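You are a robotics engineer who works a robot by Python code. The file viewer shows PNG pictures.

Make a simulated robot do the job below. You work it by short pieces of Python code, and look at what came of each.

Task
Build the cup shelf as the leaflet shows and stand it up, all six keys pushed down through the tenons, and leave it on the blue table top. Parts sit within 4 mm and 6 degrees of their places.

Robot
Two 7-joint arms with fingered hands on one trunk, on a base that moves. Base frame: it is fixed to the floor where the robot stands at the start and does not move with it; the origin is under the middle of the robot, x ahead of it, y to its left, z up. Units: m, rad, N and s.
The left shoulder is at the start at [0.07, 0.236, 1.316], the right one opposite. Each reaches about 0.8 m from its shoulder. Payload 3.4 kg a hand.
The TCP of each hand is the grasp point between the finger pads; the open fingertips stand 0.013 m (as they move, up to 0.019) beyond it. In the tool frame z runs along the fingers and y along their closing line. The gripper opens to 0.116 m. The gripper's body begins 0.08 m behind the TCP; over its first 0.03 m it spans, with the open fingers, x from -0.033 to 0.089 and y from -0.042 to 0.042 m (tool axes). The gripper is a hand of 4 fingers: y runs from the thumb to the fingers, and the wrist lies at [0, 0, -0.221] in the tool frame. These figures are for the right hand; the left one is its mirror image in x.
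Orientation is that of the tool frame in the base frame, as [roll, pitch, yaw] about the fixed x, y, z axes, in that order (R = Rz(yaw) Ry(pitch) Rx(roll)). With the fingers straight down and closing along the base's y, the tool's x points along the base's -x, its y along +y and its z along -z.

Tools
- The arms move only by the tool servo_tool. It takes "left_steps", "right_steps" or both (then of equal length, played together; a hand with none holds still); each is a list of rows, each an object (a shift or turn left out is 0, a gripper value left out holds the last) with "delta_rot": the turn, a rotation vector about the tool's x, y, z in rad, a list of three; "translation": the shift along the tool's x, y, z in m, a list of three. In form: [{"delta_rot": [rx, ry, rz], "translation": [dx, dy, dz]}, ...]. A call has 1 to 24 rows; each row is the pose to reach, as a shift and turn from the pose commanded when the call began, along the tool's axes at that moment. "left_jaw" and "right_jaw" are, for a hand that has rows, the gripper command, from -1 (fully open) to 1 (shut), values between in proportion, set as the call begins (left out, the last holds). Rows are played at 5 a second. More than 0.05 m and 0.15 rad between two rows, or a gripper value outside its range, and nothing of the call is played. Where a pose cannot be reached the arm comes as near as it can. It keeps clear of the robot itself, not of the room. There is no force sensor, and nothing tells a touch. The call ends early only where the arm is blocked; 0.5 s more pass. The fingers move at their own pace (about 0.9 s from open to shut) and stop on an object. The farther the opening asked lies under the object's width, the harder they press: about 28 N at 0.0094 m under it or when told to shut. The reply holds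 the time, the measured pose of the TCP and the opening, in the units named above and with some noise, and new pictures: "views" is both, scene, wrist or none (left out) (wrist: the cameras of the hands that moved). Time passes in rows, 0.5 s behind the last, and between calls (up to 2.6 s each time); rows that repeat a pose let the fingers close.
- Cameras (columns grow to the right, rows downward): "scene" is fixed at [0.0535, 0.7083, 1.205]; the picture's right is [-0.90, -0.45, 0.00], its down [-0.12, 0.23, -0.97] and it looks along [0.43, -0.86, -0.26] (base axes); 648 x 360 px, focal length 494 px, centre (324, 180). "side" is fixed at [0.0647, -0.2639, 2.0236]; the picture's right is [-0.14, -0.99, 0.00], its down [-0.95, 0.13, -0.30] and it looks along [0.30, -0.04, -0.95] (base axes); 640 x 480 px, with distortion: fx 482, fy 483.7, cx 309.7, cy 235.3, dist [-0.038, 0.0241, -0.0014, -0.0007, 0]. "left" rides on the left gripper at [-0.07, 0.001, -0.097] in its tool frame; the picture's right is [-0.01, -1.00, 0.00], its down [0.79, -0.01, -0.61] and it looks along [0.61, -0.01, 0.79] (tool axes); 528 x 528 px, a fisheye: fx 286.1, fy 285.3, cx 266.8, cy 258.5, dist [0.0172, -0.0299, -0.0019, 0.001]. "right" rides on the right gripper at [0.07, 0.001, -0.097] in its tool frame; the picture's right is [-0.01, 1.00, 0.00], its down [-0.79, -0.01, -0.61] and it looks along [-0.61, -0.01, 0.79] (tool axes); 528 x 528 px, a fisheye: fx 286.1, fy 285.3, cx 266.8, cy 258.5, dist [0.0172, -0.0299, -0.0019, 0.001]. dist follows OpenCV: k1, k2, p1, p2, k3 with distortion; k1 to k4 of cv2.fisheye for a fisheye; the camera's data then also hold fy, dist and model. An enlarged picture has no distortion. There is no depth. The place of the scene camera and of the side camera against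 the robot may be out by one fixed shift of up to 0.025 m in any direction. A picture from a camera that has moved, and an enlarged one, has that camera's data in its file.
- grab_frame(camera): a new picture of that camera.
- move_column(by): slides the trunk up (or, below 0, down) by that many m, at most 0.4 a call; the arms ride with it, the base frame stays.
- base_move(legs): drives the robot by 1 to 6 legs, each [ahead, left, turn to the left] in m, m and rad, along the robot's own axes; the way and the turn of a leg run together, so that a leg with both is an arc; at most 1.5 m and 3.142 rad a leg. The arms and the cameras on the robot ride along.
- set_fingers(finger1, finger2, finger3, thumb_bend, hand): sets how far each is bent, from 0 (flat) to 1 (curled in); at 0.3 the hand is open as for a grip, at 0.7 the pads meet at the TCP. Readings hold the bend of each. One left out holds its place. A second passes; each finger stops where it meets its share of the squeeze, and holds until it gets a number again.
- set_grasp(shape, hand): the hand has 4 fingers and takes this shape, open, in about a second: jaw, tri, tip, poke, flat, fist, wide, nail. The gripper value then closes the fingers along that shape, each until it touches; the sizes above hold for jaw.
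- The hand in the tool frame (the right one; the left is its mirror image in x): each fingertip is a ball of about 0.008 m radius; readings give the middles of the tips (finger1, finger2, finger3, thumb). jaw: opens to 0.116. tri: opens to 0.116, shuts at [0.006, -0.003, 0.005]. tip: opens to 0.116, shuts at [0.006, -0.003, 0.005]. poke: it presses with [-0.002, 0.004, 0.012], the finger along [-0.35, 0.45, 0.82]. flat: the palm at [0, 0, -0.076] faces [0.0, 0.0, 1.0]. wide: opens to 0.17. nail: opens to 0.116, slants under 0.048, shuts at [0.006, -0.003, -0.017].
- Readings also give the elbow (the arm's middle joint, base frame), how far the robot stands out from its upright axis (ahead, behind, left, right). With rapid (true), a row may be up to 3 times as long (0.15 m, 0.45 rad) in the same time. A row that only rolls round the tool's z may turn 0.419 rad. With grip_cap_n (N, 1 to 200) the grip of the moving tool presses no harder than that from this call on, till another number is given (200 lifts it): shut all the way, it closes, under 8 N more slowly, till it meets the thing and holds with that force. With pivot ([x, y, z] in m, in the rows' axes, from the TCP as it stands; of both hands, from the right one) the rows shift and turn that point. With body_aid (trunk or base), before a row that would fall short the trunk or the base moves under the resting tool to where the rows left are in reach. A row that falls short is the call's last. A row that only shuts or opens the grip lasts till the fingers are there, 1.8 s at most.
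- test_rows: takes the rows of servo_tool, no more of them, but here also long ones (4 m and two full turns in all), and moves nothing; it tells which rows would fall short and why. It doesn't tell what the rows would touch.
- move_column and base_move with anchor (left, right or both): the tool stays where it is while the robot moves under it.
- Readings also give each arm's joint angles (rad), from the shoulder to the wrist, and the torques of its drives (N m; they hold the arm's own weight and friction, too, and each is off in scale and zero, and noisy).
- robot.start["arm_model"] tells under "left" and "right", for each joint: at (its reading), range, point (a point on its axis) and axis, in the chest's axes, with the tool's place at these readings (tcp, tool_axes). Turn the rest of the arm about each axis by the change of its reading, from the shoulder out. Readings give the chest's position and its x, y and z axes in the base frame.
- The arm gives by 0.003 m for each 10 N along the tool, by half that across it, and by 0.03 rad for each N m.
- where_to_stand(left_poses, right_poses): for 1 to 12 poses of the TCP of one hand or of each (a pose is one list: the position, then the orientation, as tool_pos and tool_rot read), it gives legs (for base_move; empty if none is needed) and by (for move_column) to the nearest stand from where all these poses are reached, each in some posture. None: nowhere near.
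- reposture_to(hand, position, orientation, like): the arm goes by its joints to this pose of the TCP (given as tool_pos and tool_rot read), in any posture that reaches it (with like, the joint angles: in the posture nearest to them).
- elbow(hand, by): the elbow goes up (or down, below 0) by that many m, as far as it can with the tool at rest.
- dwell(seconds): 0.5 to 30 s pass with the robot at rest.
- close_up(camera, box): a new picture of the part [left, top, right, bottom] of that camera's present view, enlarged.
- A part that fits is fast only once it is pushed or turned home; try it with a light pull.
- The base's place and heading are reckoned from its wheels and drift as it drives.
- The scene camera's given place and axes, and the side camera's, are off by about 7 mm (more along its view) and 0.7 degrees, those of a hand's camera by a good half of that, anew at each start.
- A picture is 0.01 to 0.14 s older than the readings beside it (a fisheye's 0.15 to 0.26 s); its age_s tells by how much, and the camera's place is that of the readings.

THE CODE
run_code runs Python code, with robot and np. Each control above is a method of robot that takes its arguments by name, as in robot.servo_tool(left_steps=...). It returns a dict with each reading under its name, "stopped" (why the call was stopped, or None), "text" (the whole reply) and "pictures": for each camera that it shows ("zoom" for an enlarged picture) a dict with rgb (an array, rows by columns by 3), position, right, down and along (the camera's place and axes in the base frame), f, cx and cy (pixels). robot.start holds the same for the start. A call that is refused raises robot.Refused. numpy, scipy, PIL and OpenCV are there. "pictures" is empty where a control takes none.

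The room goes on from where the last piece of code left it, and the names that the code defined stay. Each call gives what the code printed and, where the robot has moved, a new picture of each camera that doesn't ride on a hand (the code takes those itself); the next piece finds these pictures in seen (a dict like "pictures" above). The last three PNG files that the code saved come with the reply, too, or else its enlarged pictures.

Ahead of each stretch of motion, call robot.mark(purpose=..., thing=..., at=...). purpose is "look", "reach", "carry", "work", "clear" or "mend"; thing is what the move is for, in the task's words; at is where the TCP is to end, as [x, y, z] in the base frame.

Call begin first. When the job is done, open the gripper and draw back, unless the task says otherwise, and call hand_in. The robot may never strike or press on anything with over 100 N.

Request:
begin()

```text
The code runs in /workdir/runs/start0.
time: 0.0
left_tool_pos: [0.5242, -0.0044, 1.2087]
left_tool_rot: [3.141, 0.0, 3.141]
left_opening: 0.1158
left_shape: jaw
left_bend: [0.3, 0.3, 0.3, 0.3]
left_fingertips: [[-0.0189, 0.0661, 0.005], [0.0191, 0.0659, 0.0056], [0.0187, -0.0659, 0.0044], [-0.0193, -0.0658, 0.0045]]
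left_joint angles: [1.607, 0.063, -1.215, 1.089, -1.71, 1.902, -0.56]
left_joint torques: [15.14, 0.09, 5.86, 0.91, -0.16, -0.1, 0.03]
left_elbow: [0.3439, 0.224, 1.3383]
right_tool_pos: [0.0786, -0.5921, 1.0323]
right_tool_rot: [3.14, -0.001, -3.14]
right_opening: 0.116
right_shape: jaw
right_bend: [0.3, 0.3, 0.3, 0.3]
right_fingertips: [[0.0191, 0.0661, 0.0047], [-0.0191, 0.0664, 0.0054], [-0.019, -0.0665, 0.0046], [0.0189, -0.0661, 0.0045]]
right_joint angles: [1.496, 0.476, 1.763, 2.007, 1.7, 1.457, -0.927]
right_joint torques: [4.95, 0.82, -6.01, 0.78, 0.02, -0.02, 0.02]
right_elbow: [0.299, -0.3893, 1.2935]
trunk travel left (down, up): [-0.823, 0.117]
robot x, y, heading: [0.0016, 0.0026, 0.004]
stands out: [0.62, 0.263, 0.298, 0.668]
chest position: [0.0033, -0.0018, 1.317]
chest axes: [[1.0, 0.0, -0.0025], [0.0, 1.0, 0.0017], [0.0025, -0.0017, 1.0]]
at 0 s; pictures: scene, side
```

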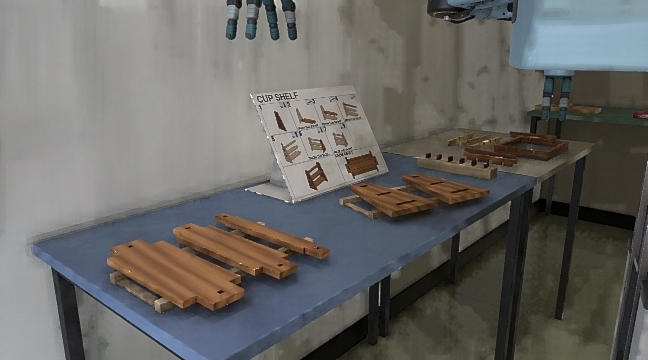

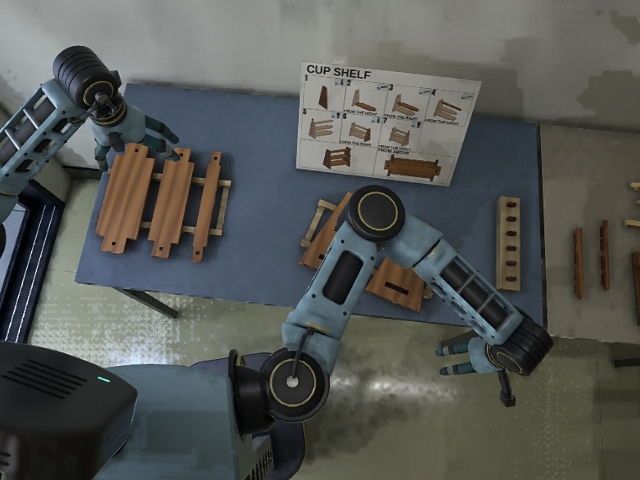

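```python
import os, json
from PIL import Image
print(robot.start.keys())
print(robot.start['arm_model'])
for k,v in robot.start['pictures'].items():
    print(k,{a:b for a,b in v.items() if a!='rgb'})
r=robot.close_up(camera='side',box=[290,55,490,195])
print(r['text'])
print({a:b for a,b in r['pictures']['zoom'].items() if a!='rgb'}, r['pictures']['zoom']['rgb'].shape)
r=robot.close_up(camera='scene',box=[240,80,400,205])
```

```text
dict_keys(['stopped', 'text', 'time', 'left_tool_pos', 'left_tool_rot', 'left_opening', 'left_shape', 'left_bend', 'left_fingertips', 'left_joint angles', 'left_joint torques', 'left_elbow', 'right_tool_pos', 'right_tool_rot', 'right_opening', 'right_shape', 'right_bend', 'right_fingertips', 'right_joint angles', 'right_joint torques', 'right_elbow', 'trunk travel left (down, up)', 'robot x, y, heading', 'stands out', 'chest position', 'chest axes', 'pictures', 'arm_model'])
{'left': {'at': [1.60727, 0.06213, -1.21475, 1.08996, -1.7099, 1.90276, -0.55973], 'range': [[-1.15192, 2.96706], [-0.40143, 2.56563], [-2.56563, 2.56563], [0.03491, 2.51327], [-2.86234, 2.86234], [-2.00713, 2.00713], [-3.00197, 3.00197]], 'point': [[0.0667, 0.1714, 0.0], [0.0667, 0.2383, -0.0001], [0.1485, 0.2434, 0.003], [0.3407, 0.2285, 0.0206], [0.4141, 0.1648, 0.0489], [0.5175, -0.0003, 0.1171], [0.5177, -0.0005, 0.0621]], 'axis': [[0.0, -1.0, 0.0017], [-0.039, 0.0017, 0.9992], [-0.9973, -0.0622, -0.0388], [0.0582, -0.3494, -0.9352], [-0.5009, 0.8001, -0.3301], [0.8472, 0.5313, 0.0024], [-0.0044, 0.0026, 1.0]], 'slides': [False, False, False, False, False, False, False], 'tcp': [0.5184, -0.0009, -0.1043], 'tool_axes': [[-1.0, -0.0004, -0.0044], [-0.0004, 1.0, -0.0026], [0.0044, -0.0026, -1.0]]}, 'right': {'at': [1.4961, 0.47665, 1.76348, 2.00643, 1.69995, 1.45665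, -0.92625], 'range': [[-1.15192, 2.96706], [-0.40143, 2.56563], [-2.56563, 2.56563], [0.03491, 2.51327], [-2.86234, 2.86234], [-2.00713, 2.00713], [-3.00197, 3.00197]], 'point': [[0.0666, -0.167, 0.0005], [0.0666, -0.2339, 0.0007], [0.1394, -0.2715, -0.0045], [0.2958, -0.3844, -0.0212], [0.2361, -0.4649, -0.0359], [0.0723, -0.5881, -0.0598], [0.0725, -0.5883, -0.1148]], 'axis': [[0.0, -1.0, 0.0017], [-0.0721, -0.0017, -0.9974], [0.8862, -0.4589, -0.0633], [0.0168, 0.1685, -0.9856], [-0.7937, -0.5972, -0.1156], [0.6008, -0.7994, 0.0043], [0.0041, -0.0024, -1.0]], 'slides': [False, False, False, False, False, False, False], 'tcp': [0.0732, -0.5887, -0.2812], 'tool_axes': [[-1.0, 0.0, -0.0041], [0.0, 1.0, -0.0024], [0.0041, -0.0024, -1.0]]}}
scene {'position': array([0.0535, 0.7083, 1.205 ]), 'right': array([-0.8952, -0.4457,  0.    ]), 'down': array([-0.1152,  0.2315, -0.966 ]), 'along': array([ 0.4305, -0.8648, -0.2586]), 'f': 494.5, 'cx': 324.0, 'cy': 180.0, 'age_s': 0.044}
right {'position': array([ 0.0088, -0.5912,  1.1286]), 'right': array([8.7e-03, 1.0e+00, 2.0e-04]), 'down': array([ 0.7953, -0.0071,  0.6062]), 'along': array([ 0.6062, -0.0052, -0.7953]), 'f': 286.1, 'cx': 266.8, 'cy': 258.5, 'fy': 285.3, 'dist': array([ 0.0172, -0.0299, -0.0019,  0.001 ]), 'model': 'fisheye', 'age_s': 0.176}
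left {'position': array([ 0.5934, -0.0044,  1.3059]), 'right': array([ 0.008 , -1.    , -0.0019]), 'down': array([-0.7939, -0.0075,  0.6081]), 'along': array([-0.608 , -0.0034, -0.7939]), 'f': 286.1, 'cx': 266.8, 'cy': 258.5, 'fy': 285.3, 'dist': array([ 0.0172, -0.0299, -0.0019,  0.001 ]), 'model': 'fisheye', 'age_s': 0.24}
side {'position': array([ 0.0647, -0.2639,  2.0236]), 'right': array([-0.1391, -0.9903,  0.    ]), 'down': array([-0.9451,  0.1327, -0.2987]), 'along': array([ 0.2958, -0.0416, -0.9543]), 'f': 482.0, 'cx': 309.7, 'cy': 235.3, 'fy': 483.7, 'dist': array([-0.038 ,  0.0241, -0.0014, -0.0007,  0.    ]), 'model': 'radial', 'age_s': 0.037}
3.17 times; it has an f, cx and cy of its own
{'position': array([ 0.0647, -0.2639,  2.0236]), 'right': array([-0.1391, -0.9903,  0.    ]), 'down': array([-0.9451,  0.1327, -0.2987]), 'along': array([ 0.2958, -0.0416, -0.9543]), 'f': 1530.2, 'cx': 62.5, 'cy': 590.9, 'age_s': 0.037} (480, 640, 3)
at 0 s; pictures: 002_zoom.png, 003_zoom.png
```

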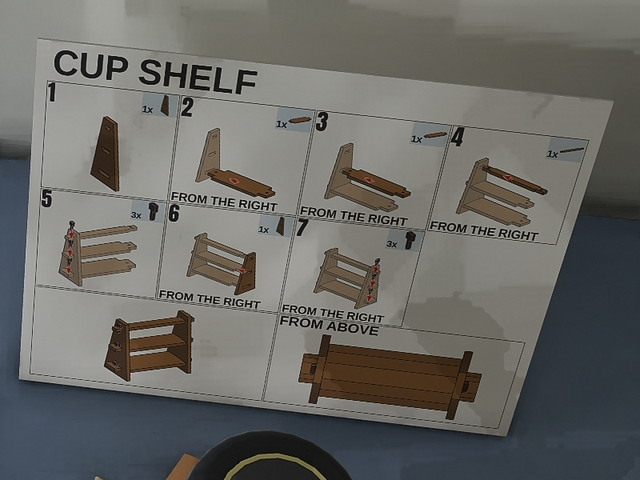

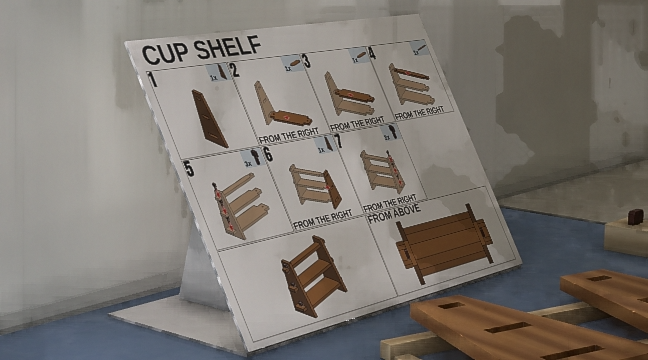

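```python
def zoom(cam,box,name=None):
    r=robot.close_up(camera=cam,box=list(box))
    p=r['pictures']['zoom']
    if name: Image.fromarray(p['rgb']).save(name)
    return p
ps=[zoom('side',b) for b in ([298,72,388,122],[378,78,478,135],[295,108,385,150])]
```

```text
at 0 s; pictures: 004_zoom.png, 005_zoom.png, 006_zoom.png
```

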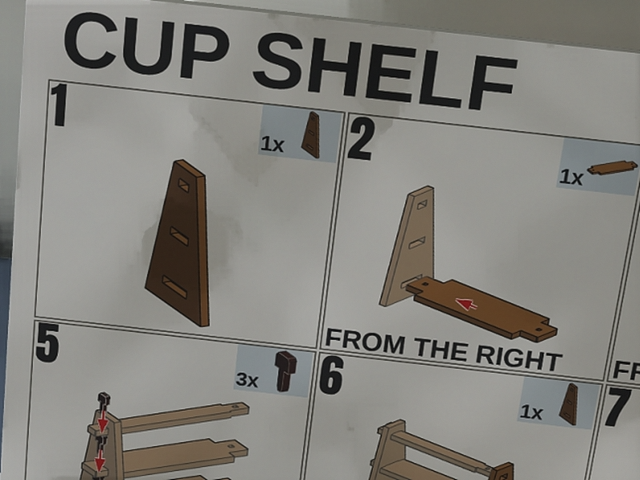

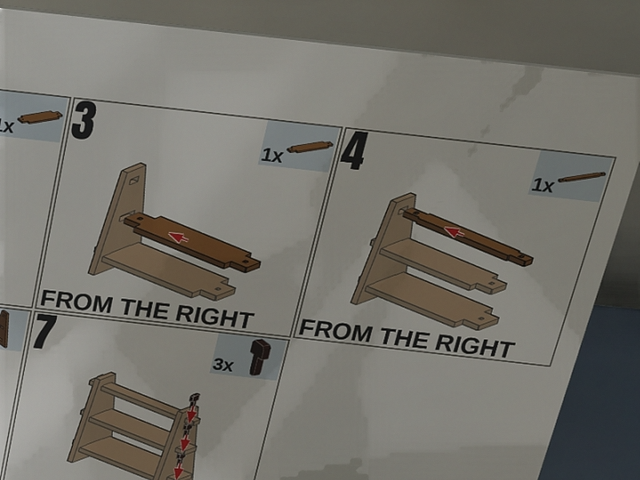

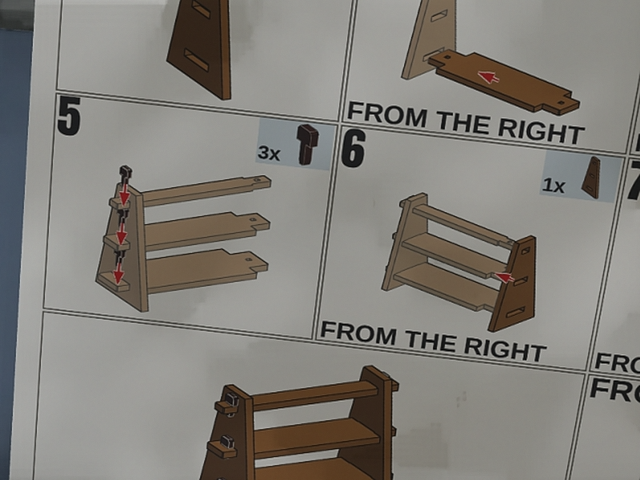

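```python
ps=[zoom('side',b) for b in ([345,112,425,156],[305,135,375,178],[375,145,455,186])]
```

```text
at 0 s; pictures: 007_zoom.png, 008_zoom.png, 009_zoom.png
```

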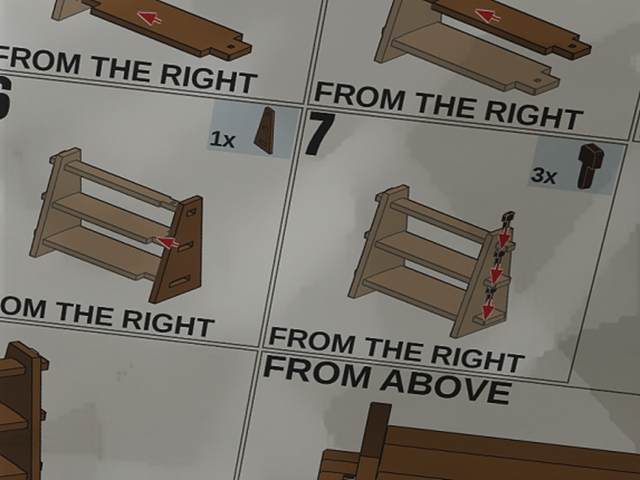

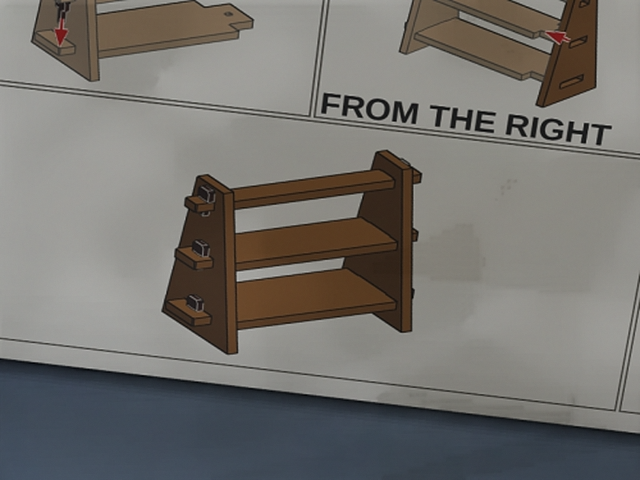

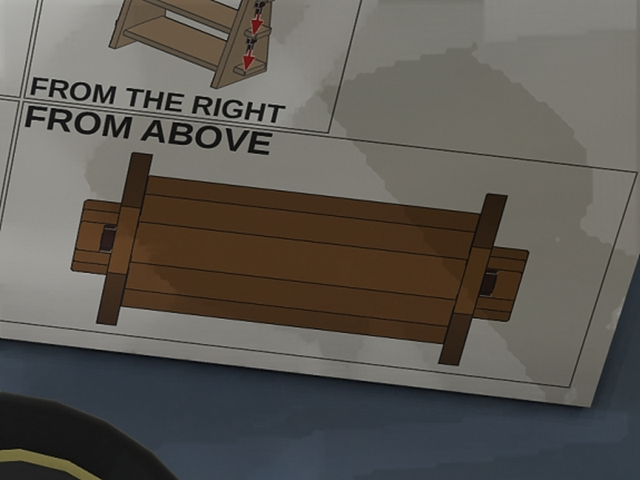

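```python
ps=[zoom('scene',b) for b in ([95,200,345,325],[330,160,500,230],[405,140,515,190])]
```

```text
at 0 s; pictures: 010_zoom.png, 011_zoom.png, 012_zoom.png
```

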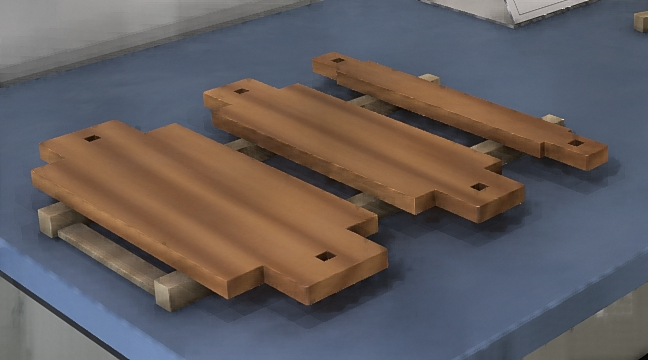

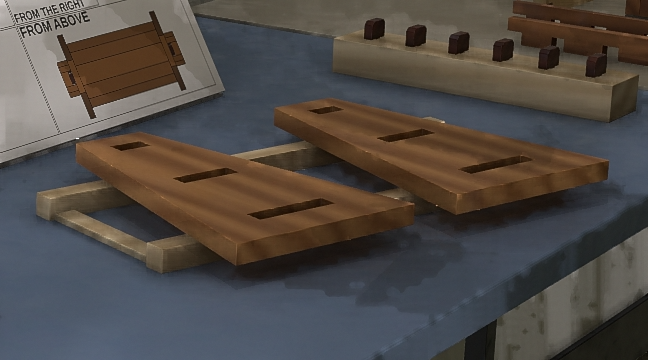

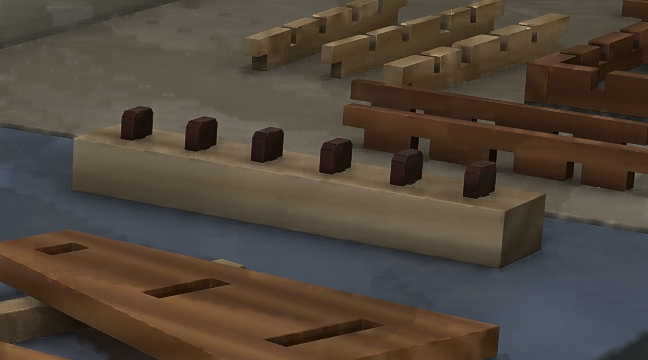

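```python
ps=[zoom('side',b) for b in ([80,130,250,275],[285,180,455,320],[460,185,560,300])]
```

```text
at 0 s; pictures: 013_zoom.png, 014_zoom.png, 015_zoom.png
```

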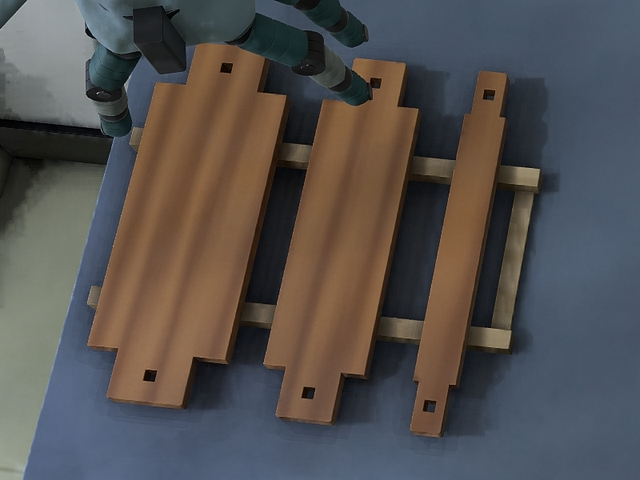

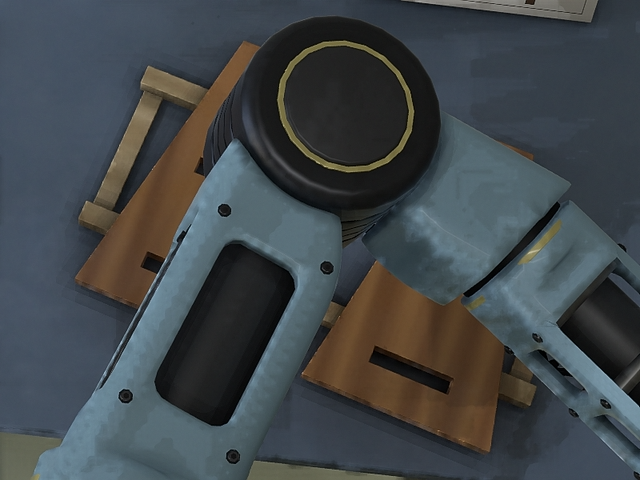

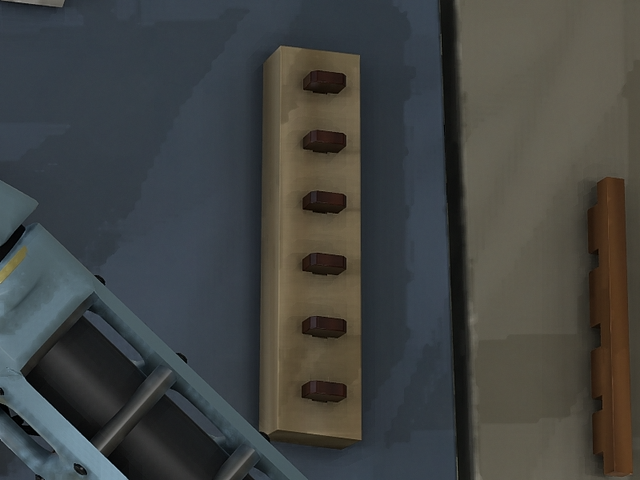

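```python
def grab(cam,name=None):
    r=robot.grab_frame(camera=cam)
    p=r['pictures'][cam]
    if name: Image.fromarray(p['rgb']).save(name)
    return p
pl=grab('left','l0.png'); pr=grab('right','r0.png')
print({a:b for a,b in pl.items() if a!='rgb'})
```

```text
{'position': array([ 0.5934, -0.0044,  1.3059]), 'right': array([ 0.008 , -1.    , -0.0019]), 'down': array([-0.7939, -0.0075,  0.6081]), 'along': array([-0.608 , -0.0034, -0.7939]), 'f': 286.1, 'cx': 266.8, 'cy': 258.5, 'fy': 285.3, 'dist': array([ 0.0172, -0.0299, -0.0019,  0.001 ]), 'model': 'fisheye', 'age_s': 0.24}
at 0 s; pictures: l0.png, r0.png
```

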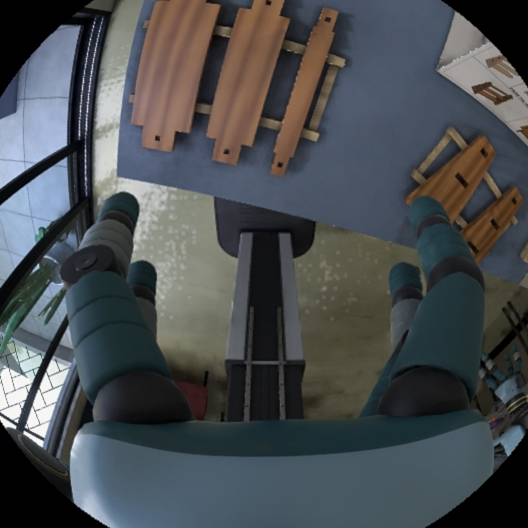

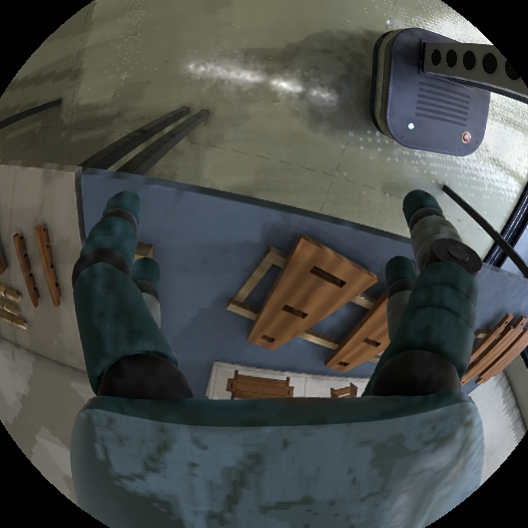

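```python
src = r'''
import numpy as np, cv2
from PIL import Image, ImageDraw
from scipy.spatial.transform import Rotation as Rot
from scipy.optimize import least_squares
np.set_printoptions(precision=4,suppress=True,linewidth=160)
def camR(p):
    M=np.array([p['right'],p['down'],p['along']],float).T
    U,S,Vt=np.linalg.svd(M); return U@Vt
def Kmat(p): return np.array([[p['f'],0,p['cx']],[0,p.get('fy',p['f']),p['cy']],[0,0,1.]])
def ray(p,u,v):
    x=(u-p['cx'])/p['f']; y=(v-p['cy'])/p.get('fy',p['f'])
    m=p.get('model')
    if m=='fisheye':
        td=np.hypot(x,y); k=p['dist']; t=td
        for _ in range(20):
            t=td/(1+k[0]*t**2+k[1]*t**4+k[2]*t**6+k[3]*t**8)
        d=np.array([x/td*np.sin(t),y/td*np.sin(t),np.cos(t)]) if td>1e-9 else np.array([0,0,1.])
    elif m=='radial':
        q=cv2.undistortPoints(np.array([[[u,v]]],float),Kmat(p),np.array(p['dist']))[0,0]
        d=np.array([q[0],q[1],1])
    else: d=np.array([x,y,1.])
    d=camR(p)@d
    return d/np.linalg.norm(d)
def proj(p,X):
    X=np.asarray(X,float); one=X.ndim==1; X=np.atleast_2d(X)
    c=(X-p['position'])@camR(p)
    m=p.get('model')
    if m=='fisheye':
        r=np.hypot(c[:,0],c[:,1])+1e-12; t=np.arctan2(r,c[:,2]); k=p['dist']
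        td=t*(1+k[0]*t**2+k[1]*t**4+k[2]*t**6+k[3]*t**8)
        x=c[:,0]/r*td; y=c[:,1]/r*td
    else:
        x=c[:,0]/c[:,2]; y=c[:,1]/c[:,2]
        if m=='radial':
            k1,k2,p1,p2,k3=p['dist']; r2=x*x+y*y; s=1+k1*r2+k2*r2**2+k3*r2**3
            x,y=x*s+2*p1*x*y+p2*(r2+2*x*x), y*s+p1*(r2+2*y*y)+2*p2*x*y
    o=np.stack([x*p['f']+p['cx'],y*p.get('fy',p['f'])+p['cy']],1)
    return o[0] if one else o
def onz(p,u,v,z):
    d=ray(p,u,v); t=(z-p['position'][2])/d[2]; return p['position']+t*d
def onplane(p,u,v,P0,n):
    d=ray(p,u,v); t=np.dot(np.asarray(P0)-p['position'],n)/np.dot(d,n); return p['position']+t*d
def tri(obs):
    A=np.zeros((3,3)); b=np.zeros(3)
    for p,u,v in obs:
        d=ray(p,u,v); M=np.eye(3)-np.outer(d,d); A+=M; b+=M@p['position']
    X=np.linalg.solve(A,b)
    e=[np.linalg.norm((np.eye(3)-np.outer(ray(p,u,v),ray(p,u,v)))@(X-p['position'])) for p,u,v in obs]
    return X,np.array(e)
def rpy2R(r): return Rot.from_euler('xyz',r).as_matrix()
def R2rpy(R): return Rot.from_matrix(R).as_euler('xyz')
'''
open('geo.py','w').write(src); exec(src)
zS=zoom('side',[80,130,250,275]); zC=zoom('scene',[95,200,345,325]); zL=zoom('left',[115,0,365,190])
print({a:b for a,b in zL.items() if a!='rgb'},zL['rgb'].shape)
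```

```text
{'position': array([ 0.5934, -0.0044,  1.3059]), 'right': array([ 0.008 , -1.    , -0.0019]), 'down': array([-0.7939, -0.0075,  0.6081]), 'along': array([-0.608 , -0.0034, -0.7939]), 'f': 362.3, 'cx': 336.2, 'cy': 595.4, 'age_s': 0.24} (528, 528, 3)
at 0 s; pictures: 018_zoom.png, 019_zoom.png, 020_zoom.png
```

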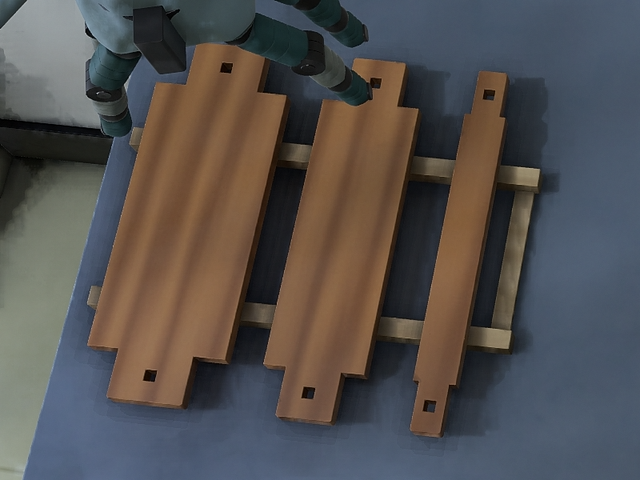

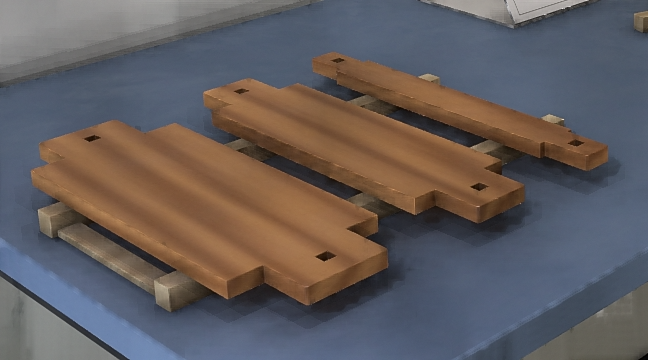

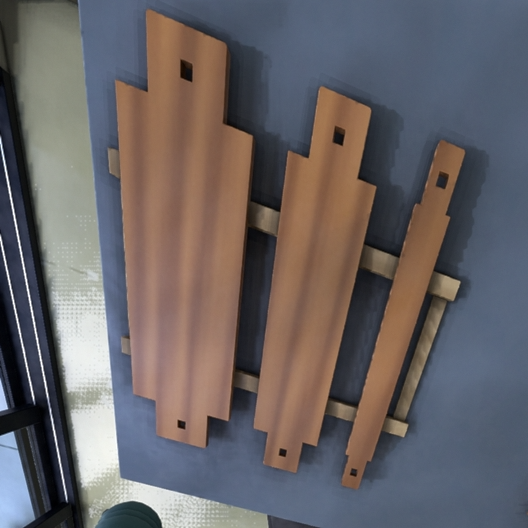

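```python
H={'bigF':((226,68),(92,138.5),(186.5,70.5)),'bigN':((149.5,375),(325,256),(181.5,424.5)),
'midF':((375.5,83),(241,91),(339.5,136)),'midN':((308,392.5),(480,186.5),(283,453)),
'smF':((489,94.5),(338,60),(442,180)),'smN':((429,406),(576,143),(353.5,472))}
for k,(a,b,c) in H.items():
    print(k,tri([(zS,*a),(zC,*b)]),tri([(zS,*a),(zL,*c)]),tri([(zC,*b),(zL,*c)]))
zR=zoom('right',[215,215,415,385]); zC2=zoom('scene',[330,160,500,230]); zL2=zoom('left',[395,115,528,275])
```

```text
bigF (array([0.733 , 0.118 , 0.8559]), array([0.0047, 0.0047])) (array([0.7478, 0.1212, 0.8231]), array([0.0043, 0.0043])) (array([0.7417, 0.1116, 0.8533]), array([0.0032, 0.0032]))
bigN (array([0.4793, 0.184 , 0.8563]), array([0.0052, 0.0052])) (array([0.4866, 0.1914, 0.8199]), array([0.0034, 0.0034])) (array([0.4932, 0.1751, 0.8511]), array([0.0005, 0.0005]))
midF (array([ 0.7037, -0.0017,  0.8555]), array([0.0056, 0.0056])) (array([ 0.7112, -0.0028,  0.8354]), array([0.0032, 0.0032])) (array([ 0.7096, -0.004 ,  0.8562]), array([0.002, 0.002]))
midN (array([0.4492, 0.0643, 0.8558]), array([0.0057, 0.0057])) (array([0.4541, 0.067 , 0.825 ]), array([0.0033, 0.0033])) (array([0.4612, 0.0587, 0.8529]), array([0.0021, 0.0021]))
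smF (array([ 0.6807, -0.0925,  0.8559]), array([0.0058, 0.0058])) (array([ 0.6881, -0.0935,  0.834 ]), array([0.0022, 0.0022])) (array([ 0.685 , -0.0902,  0.8586]), array([0.0003, 0.0003]))
smN (array([ 0.4264, -0.0265,  0.8556]), array([0.0062, 0.0062])) (array([ 0.4304, -0.0252,  0.8251]), array([0.0027, 0.0027])) (array([ 0.4378, -0.0284,  0.8538]), array([0.0037, 0.0037]))
at 0 s; pictures: 021_zoom.png, 022_zoom.png, 023_zoom.png
```

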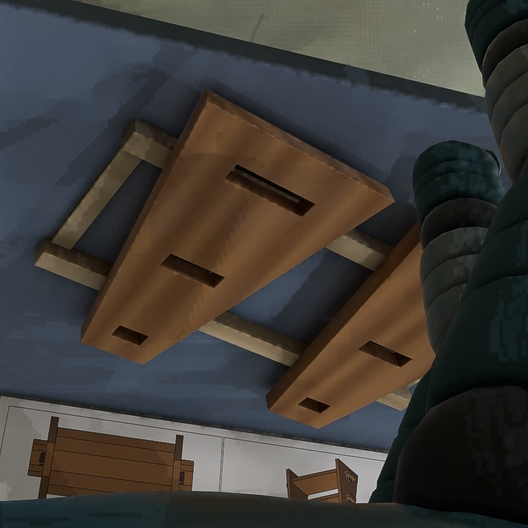

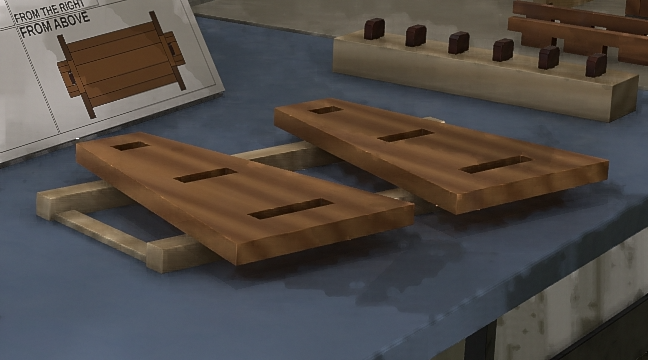

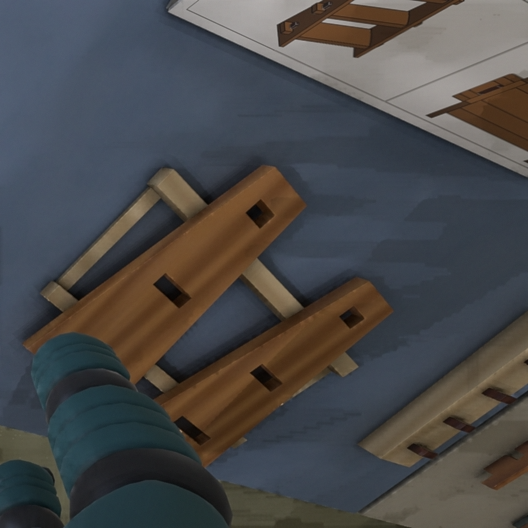

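```python
S0=robot.start
def tips_world(s,h):
    R=rpy2R(s[h+'_tool_rot']); return np.array(s[h+'_tool_pos'])+np.array(s[h+'_fingertips'])@R.T
TL=tips_world(S0,'left'); TR=tips_world(S0,'right')
def draw(p,pts=None,segs=None,name='o.png',scale=1,col=(255,0,0)):
    im=Image.fromarray(p['rgb']).convert('RGB')
    if scale!=1: im=im.resize((int(im.width*scale),int(im.height*scale)),Image.LANCZOS)
    d=ImageDraw.Draw(im)
    if pts is not None:
        for i,q in enumerate(np.atleast_2d(proj(p,pts))):
            u,v=(q+0.5)*scale-0.5
            d.line([u-3,v,u+3,v],fill=col); d.line([u,v-3,u,v+3],fill=col); d.text((u+4,v+2),str(i),fill=(255,255,0))
    if segs is not None:
        for a,b in segs:
            q=(proj(p,np.linspace(a,b,8))+0.5)*scale-0.5
            d.line([tuple(x) for x in q],fill=(0,255,0),width=1)
    im.save(name)
zt1=zoom('scene',[210,0,318,60]); zt2=zoom('scene',[500,80,608,140]); zt3=zoom('side',[85,110,191,190]); zt4=zoom('side',[425,320,531,400])
draw(zt1,TL,name='a.png'); draw(zt2,TR,name='b.png')
draw(zt3,TL,name='c1.png'); draw(zt4,TR,name='c2.png')
def cat(names,out,cols=2):
    ims=[Image.open(n) for n in names]; w=max(i.width for i in ims); h=max(i.height for i in ims)
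    rows=(len(ims)+cols-1)//cols; o=Image.new('RGB',(w*cols,h*rows))
    for k,i in enumerate(ims): o.paste(i,((k%cols)*w,(k//cols)*h))
    o.save(out)
cat(['a.png','b.png'],'ab.png'); cat(['c1.png','c2.png'],'cc.png')
draw(pl,TL,name='c1.png'); draw(pr,TR,name='c2.png'); cat(['c1.png','c2.png'],'dd.png')
for n in ['a.png','b.png','c1.png','c2.png']: os.remove(n)
print(TL,TR)
```

```text
[[ 0.5431  0.0617  1.2037]
 [ 0.5051  0.0615  1.2031]
 [ 0.5055 -0.0703  1.2043]
 [ 0.5435 -0.0702  1.2042]] [[ 0.0594 -0.526   1.0277]
 [ 0.0976 -0.5257  1.027 ]
 [ 0.0977 -0.6586  1.0276]
 [ 0.0598 -0.6582  1.0277]]
at 0 s; pictures: ab.png, cc.png, dd.png
```

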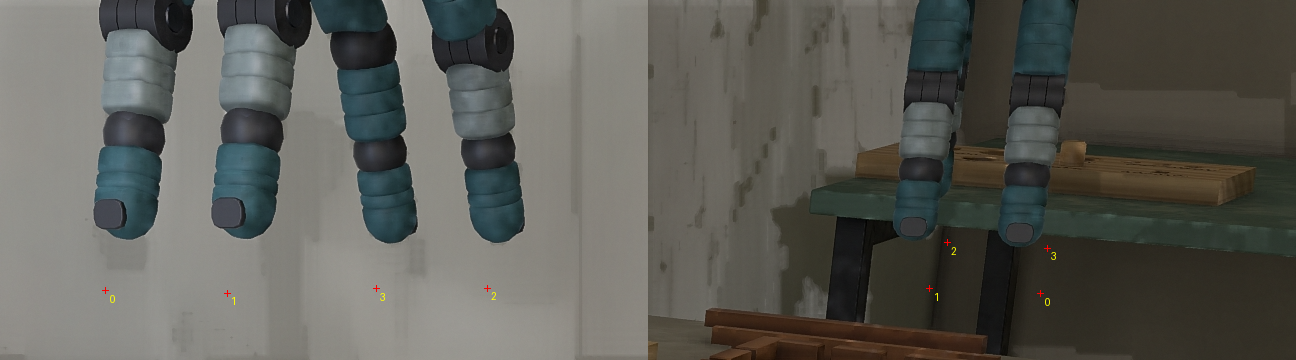

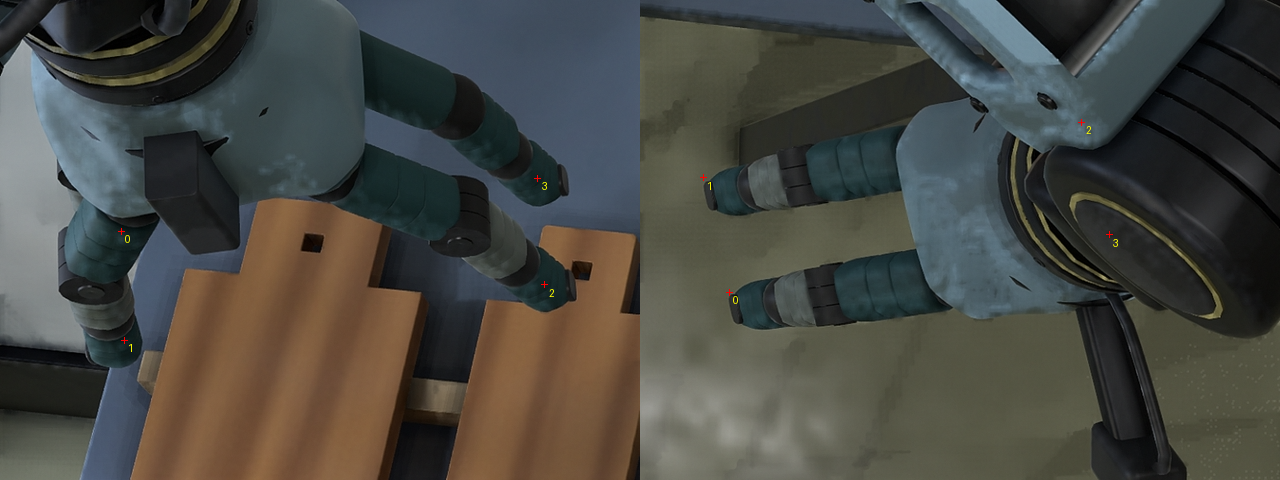

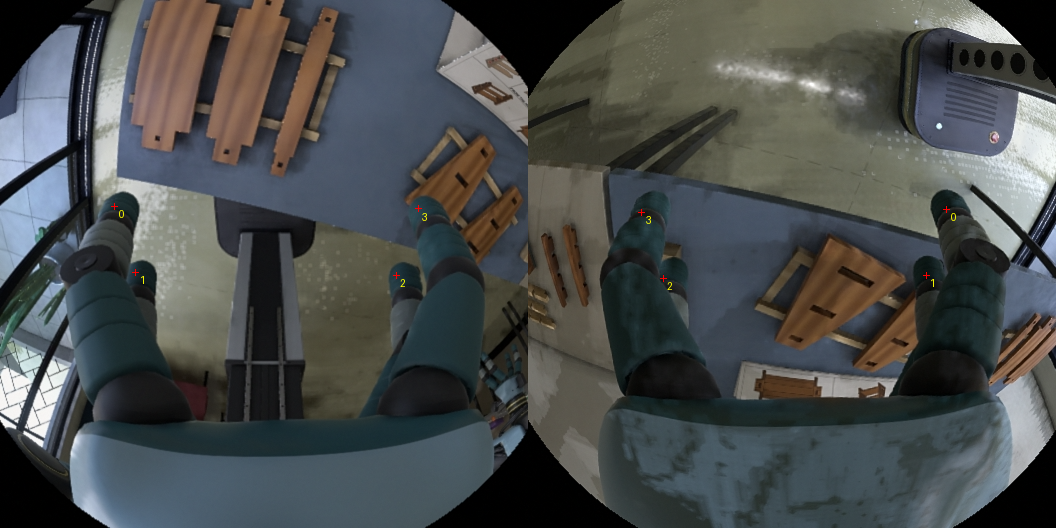

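```python
zS2=zoom('side',[285,180,455,320])
ZT={}
names=[]
for h,p,T in (('left',pl,TL),('right',pr,TR)):
    for i in range(4):
        u,v=proj(p,T[i]); z=zoom(h,[int(u-44),int(v-44),int(u+44),int(v+44)]); ZT[h,i]=z
        draw(z,T[i],name=f't_{h}{i}.png',scale=0.75); names.append(f't_{h}{i}.png')
cat(names,'tips.png',cols=4)
for n in names: os.remove(n)
```

```text
at 0 s; pictures: tips.png
```

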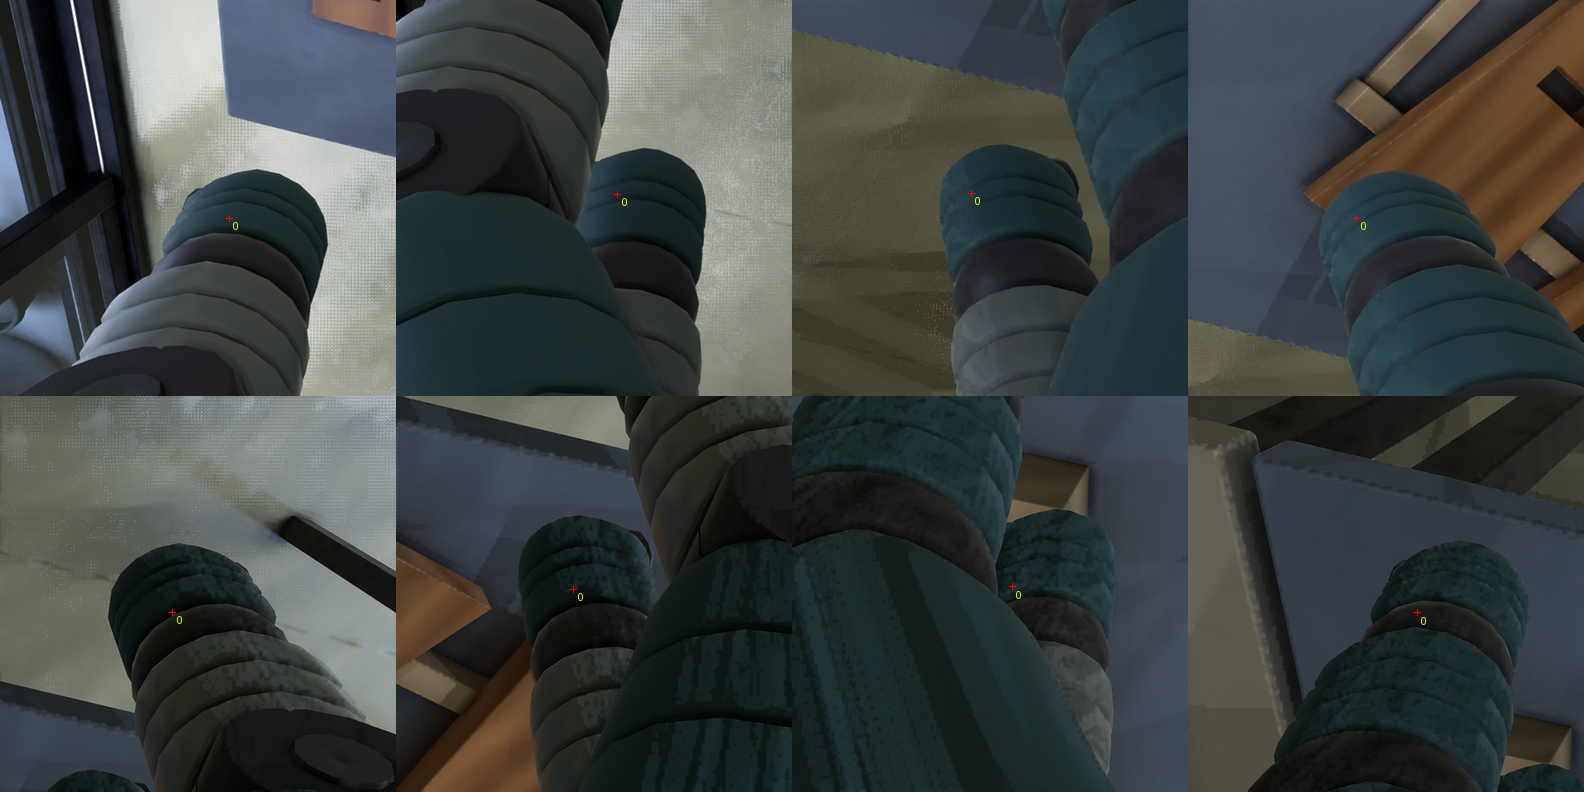

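```python
CAL={c:np.zeros(6) for c in ('scene','side','left','right')}   # camera-frame corrections: rotvec, shift
def cor(p,cam,c=None):
    c=CAL[cam] if c is None else c
    R=camR(p); q=dict(p); q['position']=np.array(p['position'])+R@c[3:]
    R2=R@Rot.from_rotvec(c[:3]).as_matrix(); q['right'],q['down'],q['along']=R2[:,0],R2[:,1],R2[:,2]
    return q
obs=[]
for k,(a,b,c) in H.items(): obs+= [(k,'side',zS,a),(k,'scene',zC,b),(k,'left',zL,c)]
O2={'Anl':[('scene',zC2,(76,142)),('left',zL2,(276,165)),('right',zR,(318,429)),('side',zS2,(246,41))],
'Anr':[('scene',zC2,(134,131)),('left',zL2,(306,206)),('right',zR,(268,410))],
'Awl':[('scene',zC2,(238,243)),('side',zS2,(75,277))],
'Awr':[('scene',zC2,(414,205))],
'At':[('scene',zC2,(130,146)),('left',zL2,(260,213)),('right',zR,(314,405))],
'Am':[('scene',zC2,(205,175.5)),('left',zL2,(172,290)),('right',zR,(385,354))],
'Ab':[('scene',zC2,(290,208.5))],
'Bnl':[('scene',zC2,(275,108)),('left',zL2,(367,280)),('right',zR,(143,364))],
'Bnr':[('scene',zC2,(331,98)),('left',zL2,(393,310)),('right',zR,(81,342))],
'Bwl':[('scene',zC2,(457,194)),('right',zR,(394,201)),('side',zS2,(302,374))],
'Bwr':[('scene',zC2,(608,160)),('right',zR,(206,99)),('side',zS2,(490,451))],
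'Bt':[('scene',zC2,(326,109.5)),('left',zL2,(351,317)),('right',zR,(130,336))],
'Bm':[('scene',zC2,(405,135)),('left',zL2,(266,378)),('right',zR,(192,272))],
'Bb':[('scene',zC2,(496,164)),('right',zR,(268,192)),('side',zS2,(411,369))]}
for k,l in O2.items(): obs+=[(k,c,p,uv) for c,p,uv in l]
gcp=[(TL[0],'scene',zt1,(124,210)),(TL[1],'scene',zt1,(244,209)),(TL[3],'scene',zt1,(389,216)),(TL[2],'scene',zt1,(497,215)),
(TR[1],'scene',zt2,(268,219)),(TR[0],'scene',zt2,(372,225)),
(TL[1],'side',zt3,(114,341)),(TL[2],'side',zt3,(546,286)),(TL[3],'side',zt3,(538,181)),(TR[1],'side',zt4,(91,191)),(TR[0],'side',zt4,(116,305))]
keys=list(H)+list(O2); cams=list(CAL)
def unpack(x):
    C={c:x[6*i:6*i+6] for i,c in enumerate(cams)}; z1,z2=x[24:26]
    P={k:np.array([x[26+2*i],x[27+2*i],z1 if k in H else z2]) for i,k in enumerate(keys)}
    return C,P
def res(x):
    C,P=unpack(x); r=[]
    for k,c,p,uv in obs: r+=list((proj(cor(p,c,C[c]),P[k])-uv)/1.5)
    for X,c,p,uv in gcp: r+=list((proj(cor(p,c,C[c]),X)-uv)/3)
    for c in cams:
        s=(0.012,0.02) if c in('scene','side') else (0.007,0.004)
        r+=list(C[c][:3]/s[0])+list(C[c][3:]/s[1])
    return np.array(r)
x0=np.zeros(26+2*len(keys)); x0[24:26]=0.84
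for i,k in enumerate(keys):
    o=[o for o in obs if o[0]==k][0]; x0[26+2*i:28+2*i]=onz(o[2],*o[3],0.85)[:2]
sol=least_squares(res,x0,loss='soft_l1')
C,P=unpack(sol.x); CAL.update(C)
for c in C: print(c,C[c])
for k in P: print(k,P[k])
r=res(sol.x); print(np.round(r[:2*len(obs)]*1.5,1)); print(np.round(r[2*len(obs):2*len(obs)+22]*3,1))
```

```text
scene [-0.0063  0.0055  0.002  -0.0074  0.0198 -0.0138]
side [ 0.0099  0.0034  0.0046 -0.0073  0.0077  0.0135]
left [ 0.0036 -0.0005 -0.0026 -0.0032 -0.0007 -0.0012]
right [ 0.0006  0.0008  0.0001 -0.0018  0.0011 -0.0003]
bigF [0.7503 0.1208 0.8277]
bigN [0.4914 0.1888 0.8277]
midF [ 0.7185 -0.0005  0.8277]
midN [0.4592 0.0677 0.8277]
smF [ 0.6943 -0.0922  0.8277]
smN [ 0.4351 -0.0239  0.8277]
Anl [ 0.5451 -0.4329  0.8295]
Anr [ 0.5162 -0.4784  0.8295]
Awl [ 0.3757 -0.2769  0.8295]
Awr [ 0.3002 -0.395   0.8295]
At [ 0.5084 -0.4419  0.8295]
Am [ 0.4386 -0.3989  0.8295]
Ab [ 0.3675 -0.3543  0.8295]
Bnl [ 0.4496 -0.5839  0.8295]
Bnr [ 0.4209 -0.6312  0.8295]
Bwl [ 0.2811 -0.4298  0.8295]
Bwr [ 0.2062 -0.5514  0.8295]
Bt [ 0.4138 -0.5943  0.8295]
Bm [ 0.3443 -0.5517  0.8295]
Bb [ 0.2729 -0.5087  0.8295]
[ 0.2 -0.6 -0.1 -0.2 -0.3  0.4 -0.1 -0.   0.2  0.2  0.  -0.4 -0.  -0.2  0.5 -0.3 -0.5 -0.1  0.3  0.4 -0.1 -0.  -0.3 -0.5  0.   0.1 -0.1  0.2  0.1  0.   0.
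  0.1 -0.2  0.   0.1  0.2  0.1  0.5  0.3  0.9 -0.6 -0.3 -0.9 -0.9  4.8  0.6  0.3 -2.1  0.8  0.6 -0.8  0.3  0.5  0.9 -0.  -0.  -0.  -0.3 -0.1  0.1  0.   0.2
  0.  -0.6  0.2  0.2  0.3  0.2 -0.  -0.  -0.4 -0.2  0.5  1.   0.3  0.1 -0.8 -0.3 -0.5  0.3 -0.5 -0.3  0.2 -0.   0.4 -0.2  0.4 -0.6  1.  -0.2 -0.7  1.6 -1.2
  0.6 -0.3  0.5 -0.2 -0.2 -0.3 -0.5  0.1  0.3 -0.1 -0.9 -0.1 -0.5 -0.4 -0.3  0.3 -0.3  0.4  0.1]
[ 0.2 -0.4  1.1  1.8 -2.  -0.8 -0.3 -1.2 -2.3  1.4  2.8 -0.5  3.5  2.5 -1.5 -0.3 -0.8 -2.9 -1.4 -0.9  1.3  1.4]
at 0 s; pictures: none, as the robot has not moved
```

```python
pS=S0['pictures']['side']; pC=S0['pictures']['scene']
FULL={'side':pS,'scene':pC,'left':pl,'right':pr}
def zat(cam,X,half=None,full=None):
    p=cor(full or FULL[cam],cam); u,v=proj(p,X); Hh,W=p['rgb'].shape[:2]
    hw=half or W/12; hh=hw*Hh/W
    u=min(max(u,hw),W-hw); v=min(max(v,hh),Hh-hh)
    return zoom(cam,[int(round(u-hw)),int(round(v-hh)),int(round(u+hw)),int(round(v+hh))])
def sv(p,name,gain=1.0,scale=1):
    a=np.clip(255*(p['rgb']/255.)**(1/gain),0,255).astype(np.uint8); im=Image.fromarray(a)
    if scale!=1: im=im.resize((int(im.width*scale),int(im.height*scale)),Image.LANCZOS)
    im.save(name)
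a=zat('right',P['Bb']); b=zat('left',P['bigF']+[0,0,0]); c=zat('scene',P['bigN']); d=zat('scene',P['Ab'])
for z,n in zip((a,b,c,d),'abcd'): sv(z,n+'.png',1.4)
cat(['a.png','b.png','c.png','d.png'],'o1.png')
k1=zoom('scene',[450,150,504,180]); k2=zoom('side',[485,245,538,285])
sv(k1,'a.png',1.8); sv(k2,'b.png',1.8); cat(['a.png','b.png'],'o2.png')
l1=zoom('side',[430,85,470,115]); l2=zoom('side',[325,108,350,127]); l3=zoom('side',[320,142,356,169]); l4=zoom('side',[382,152,442,182])
for z,n in zip((l1,l2,l3,l4),'abcd'): sv(z,n+'.png',1.5)
cat(['a.png','b.png','c.png','d.png'],'o3.png')
for n in 'abcd': os.remove(n+'.png')
```

```text
at 0 s; pictures: o1.png, o2.png, o3.png
```

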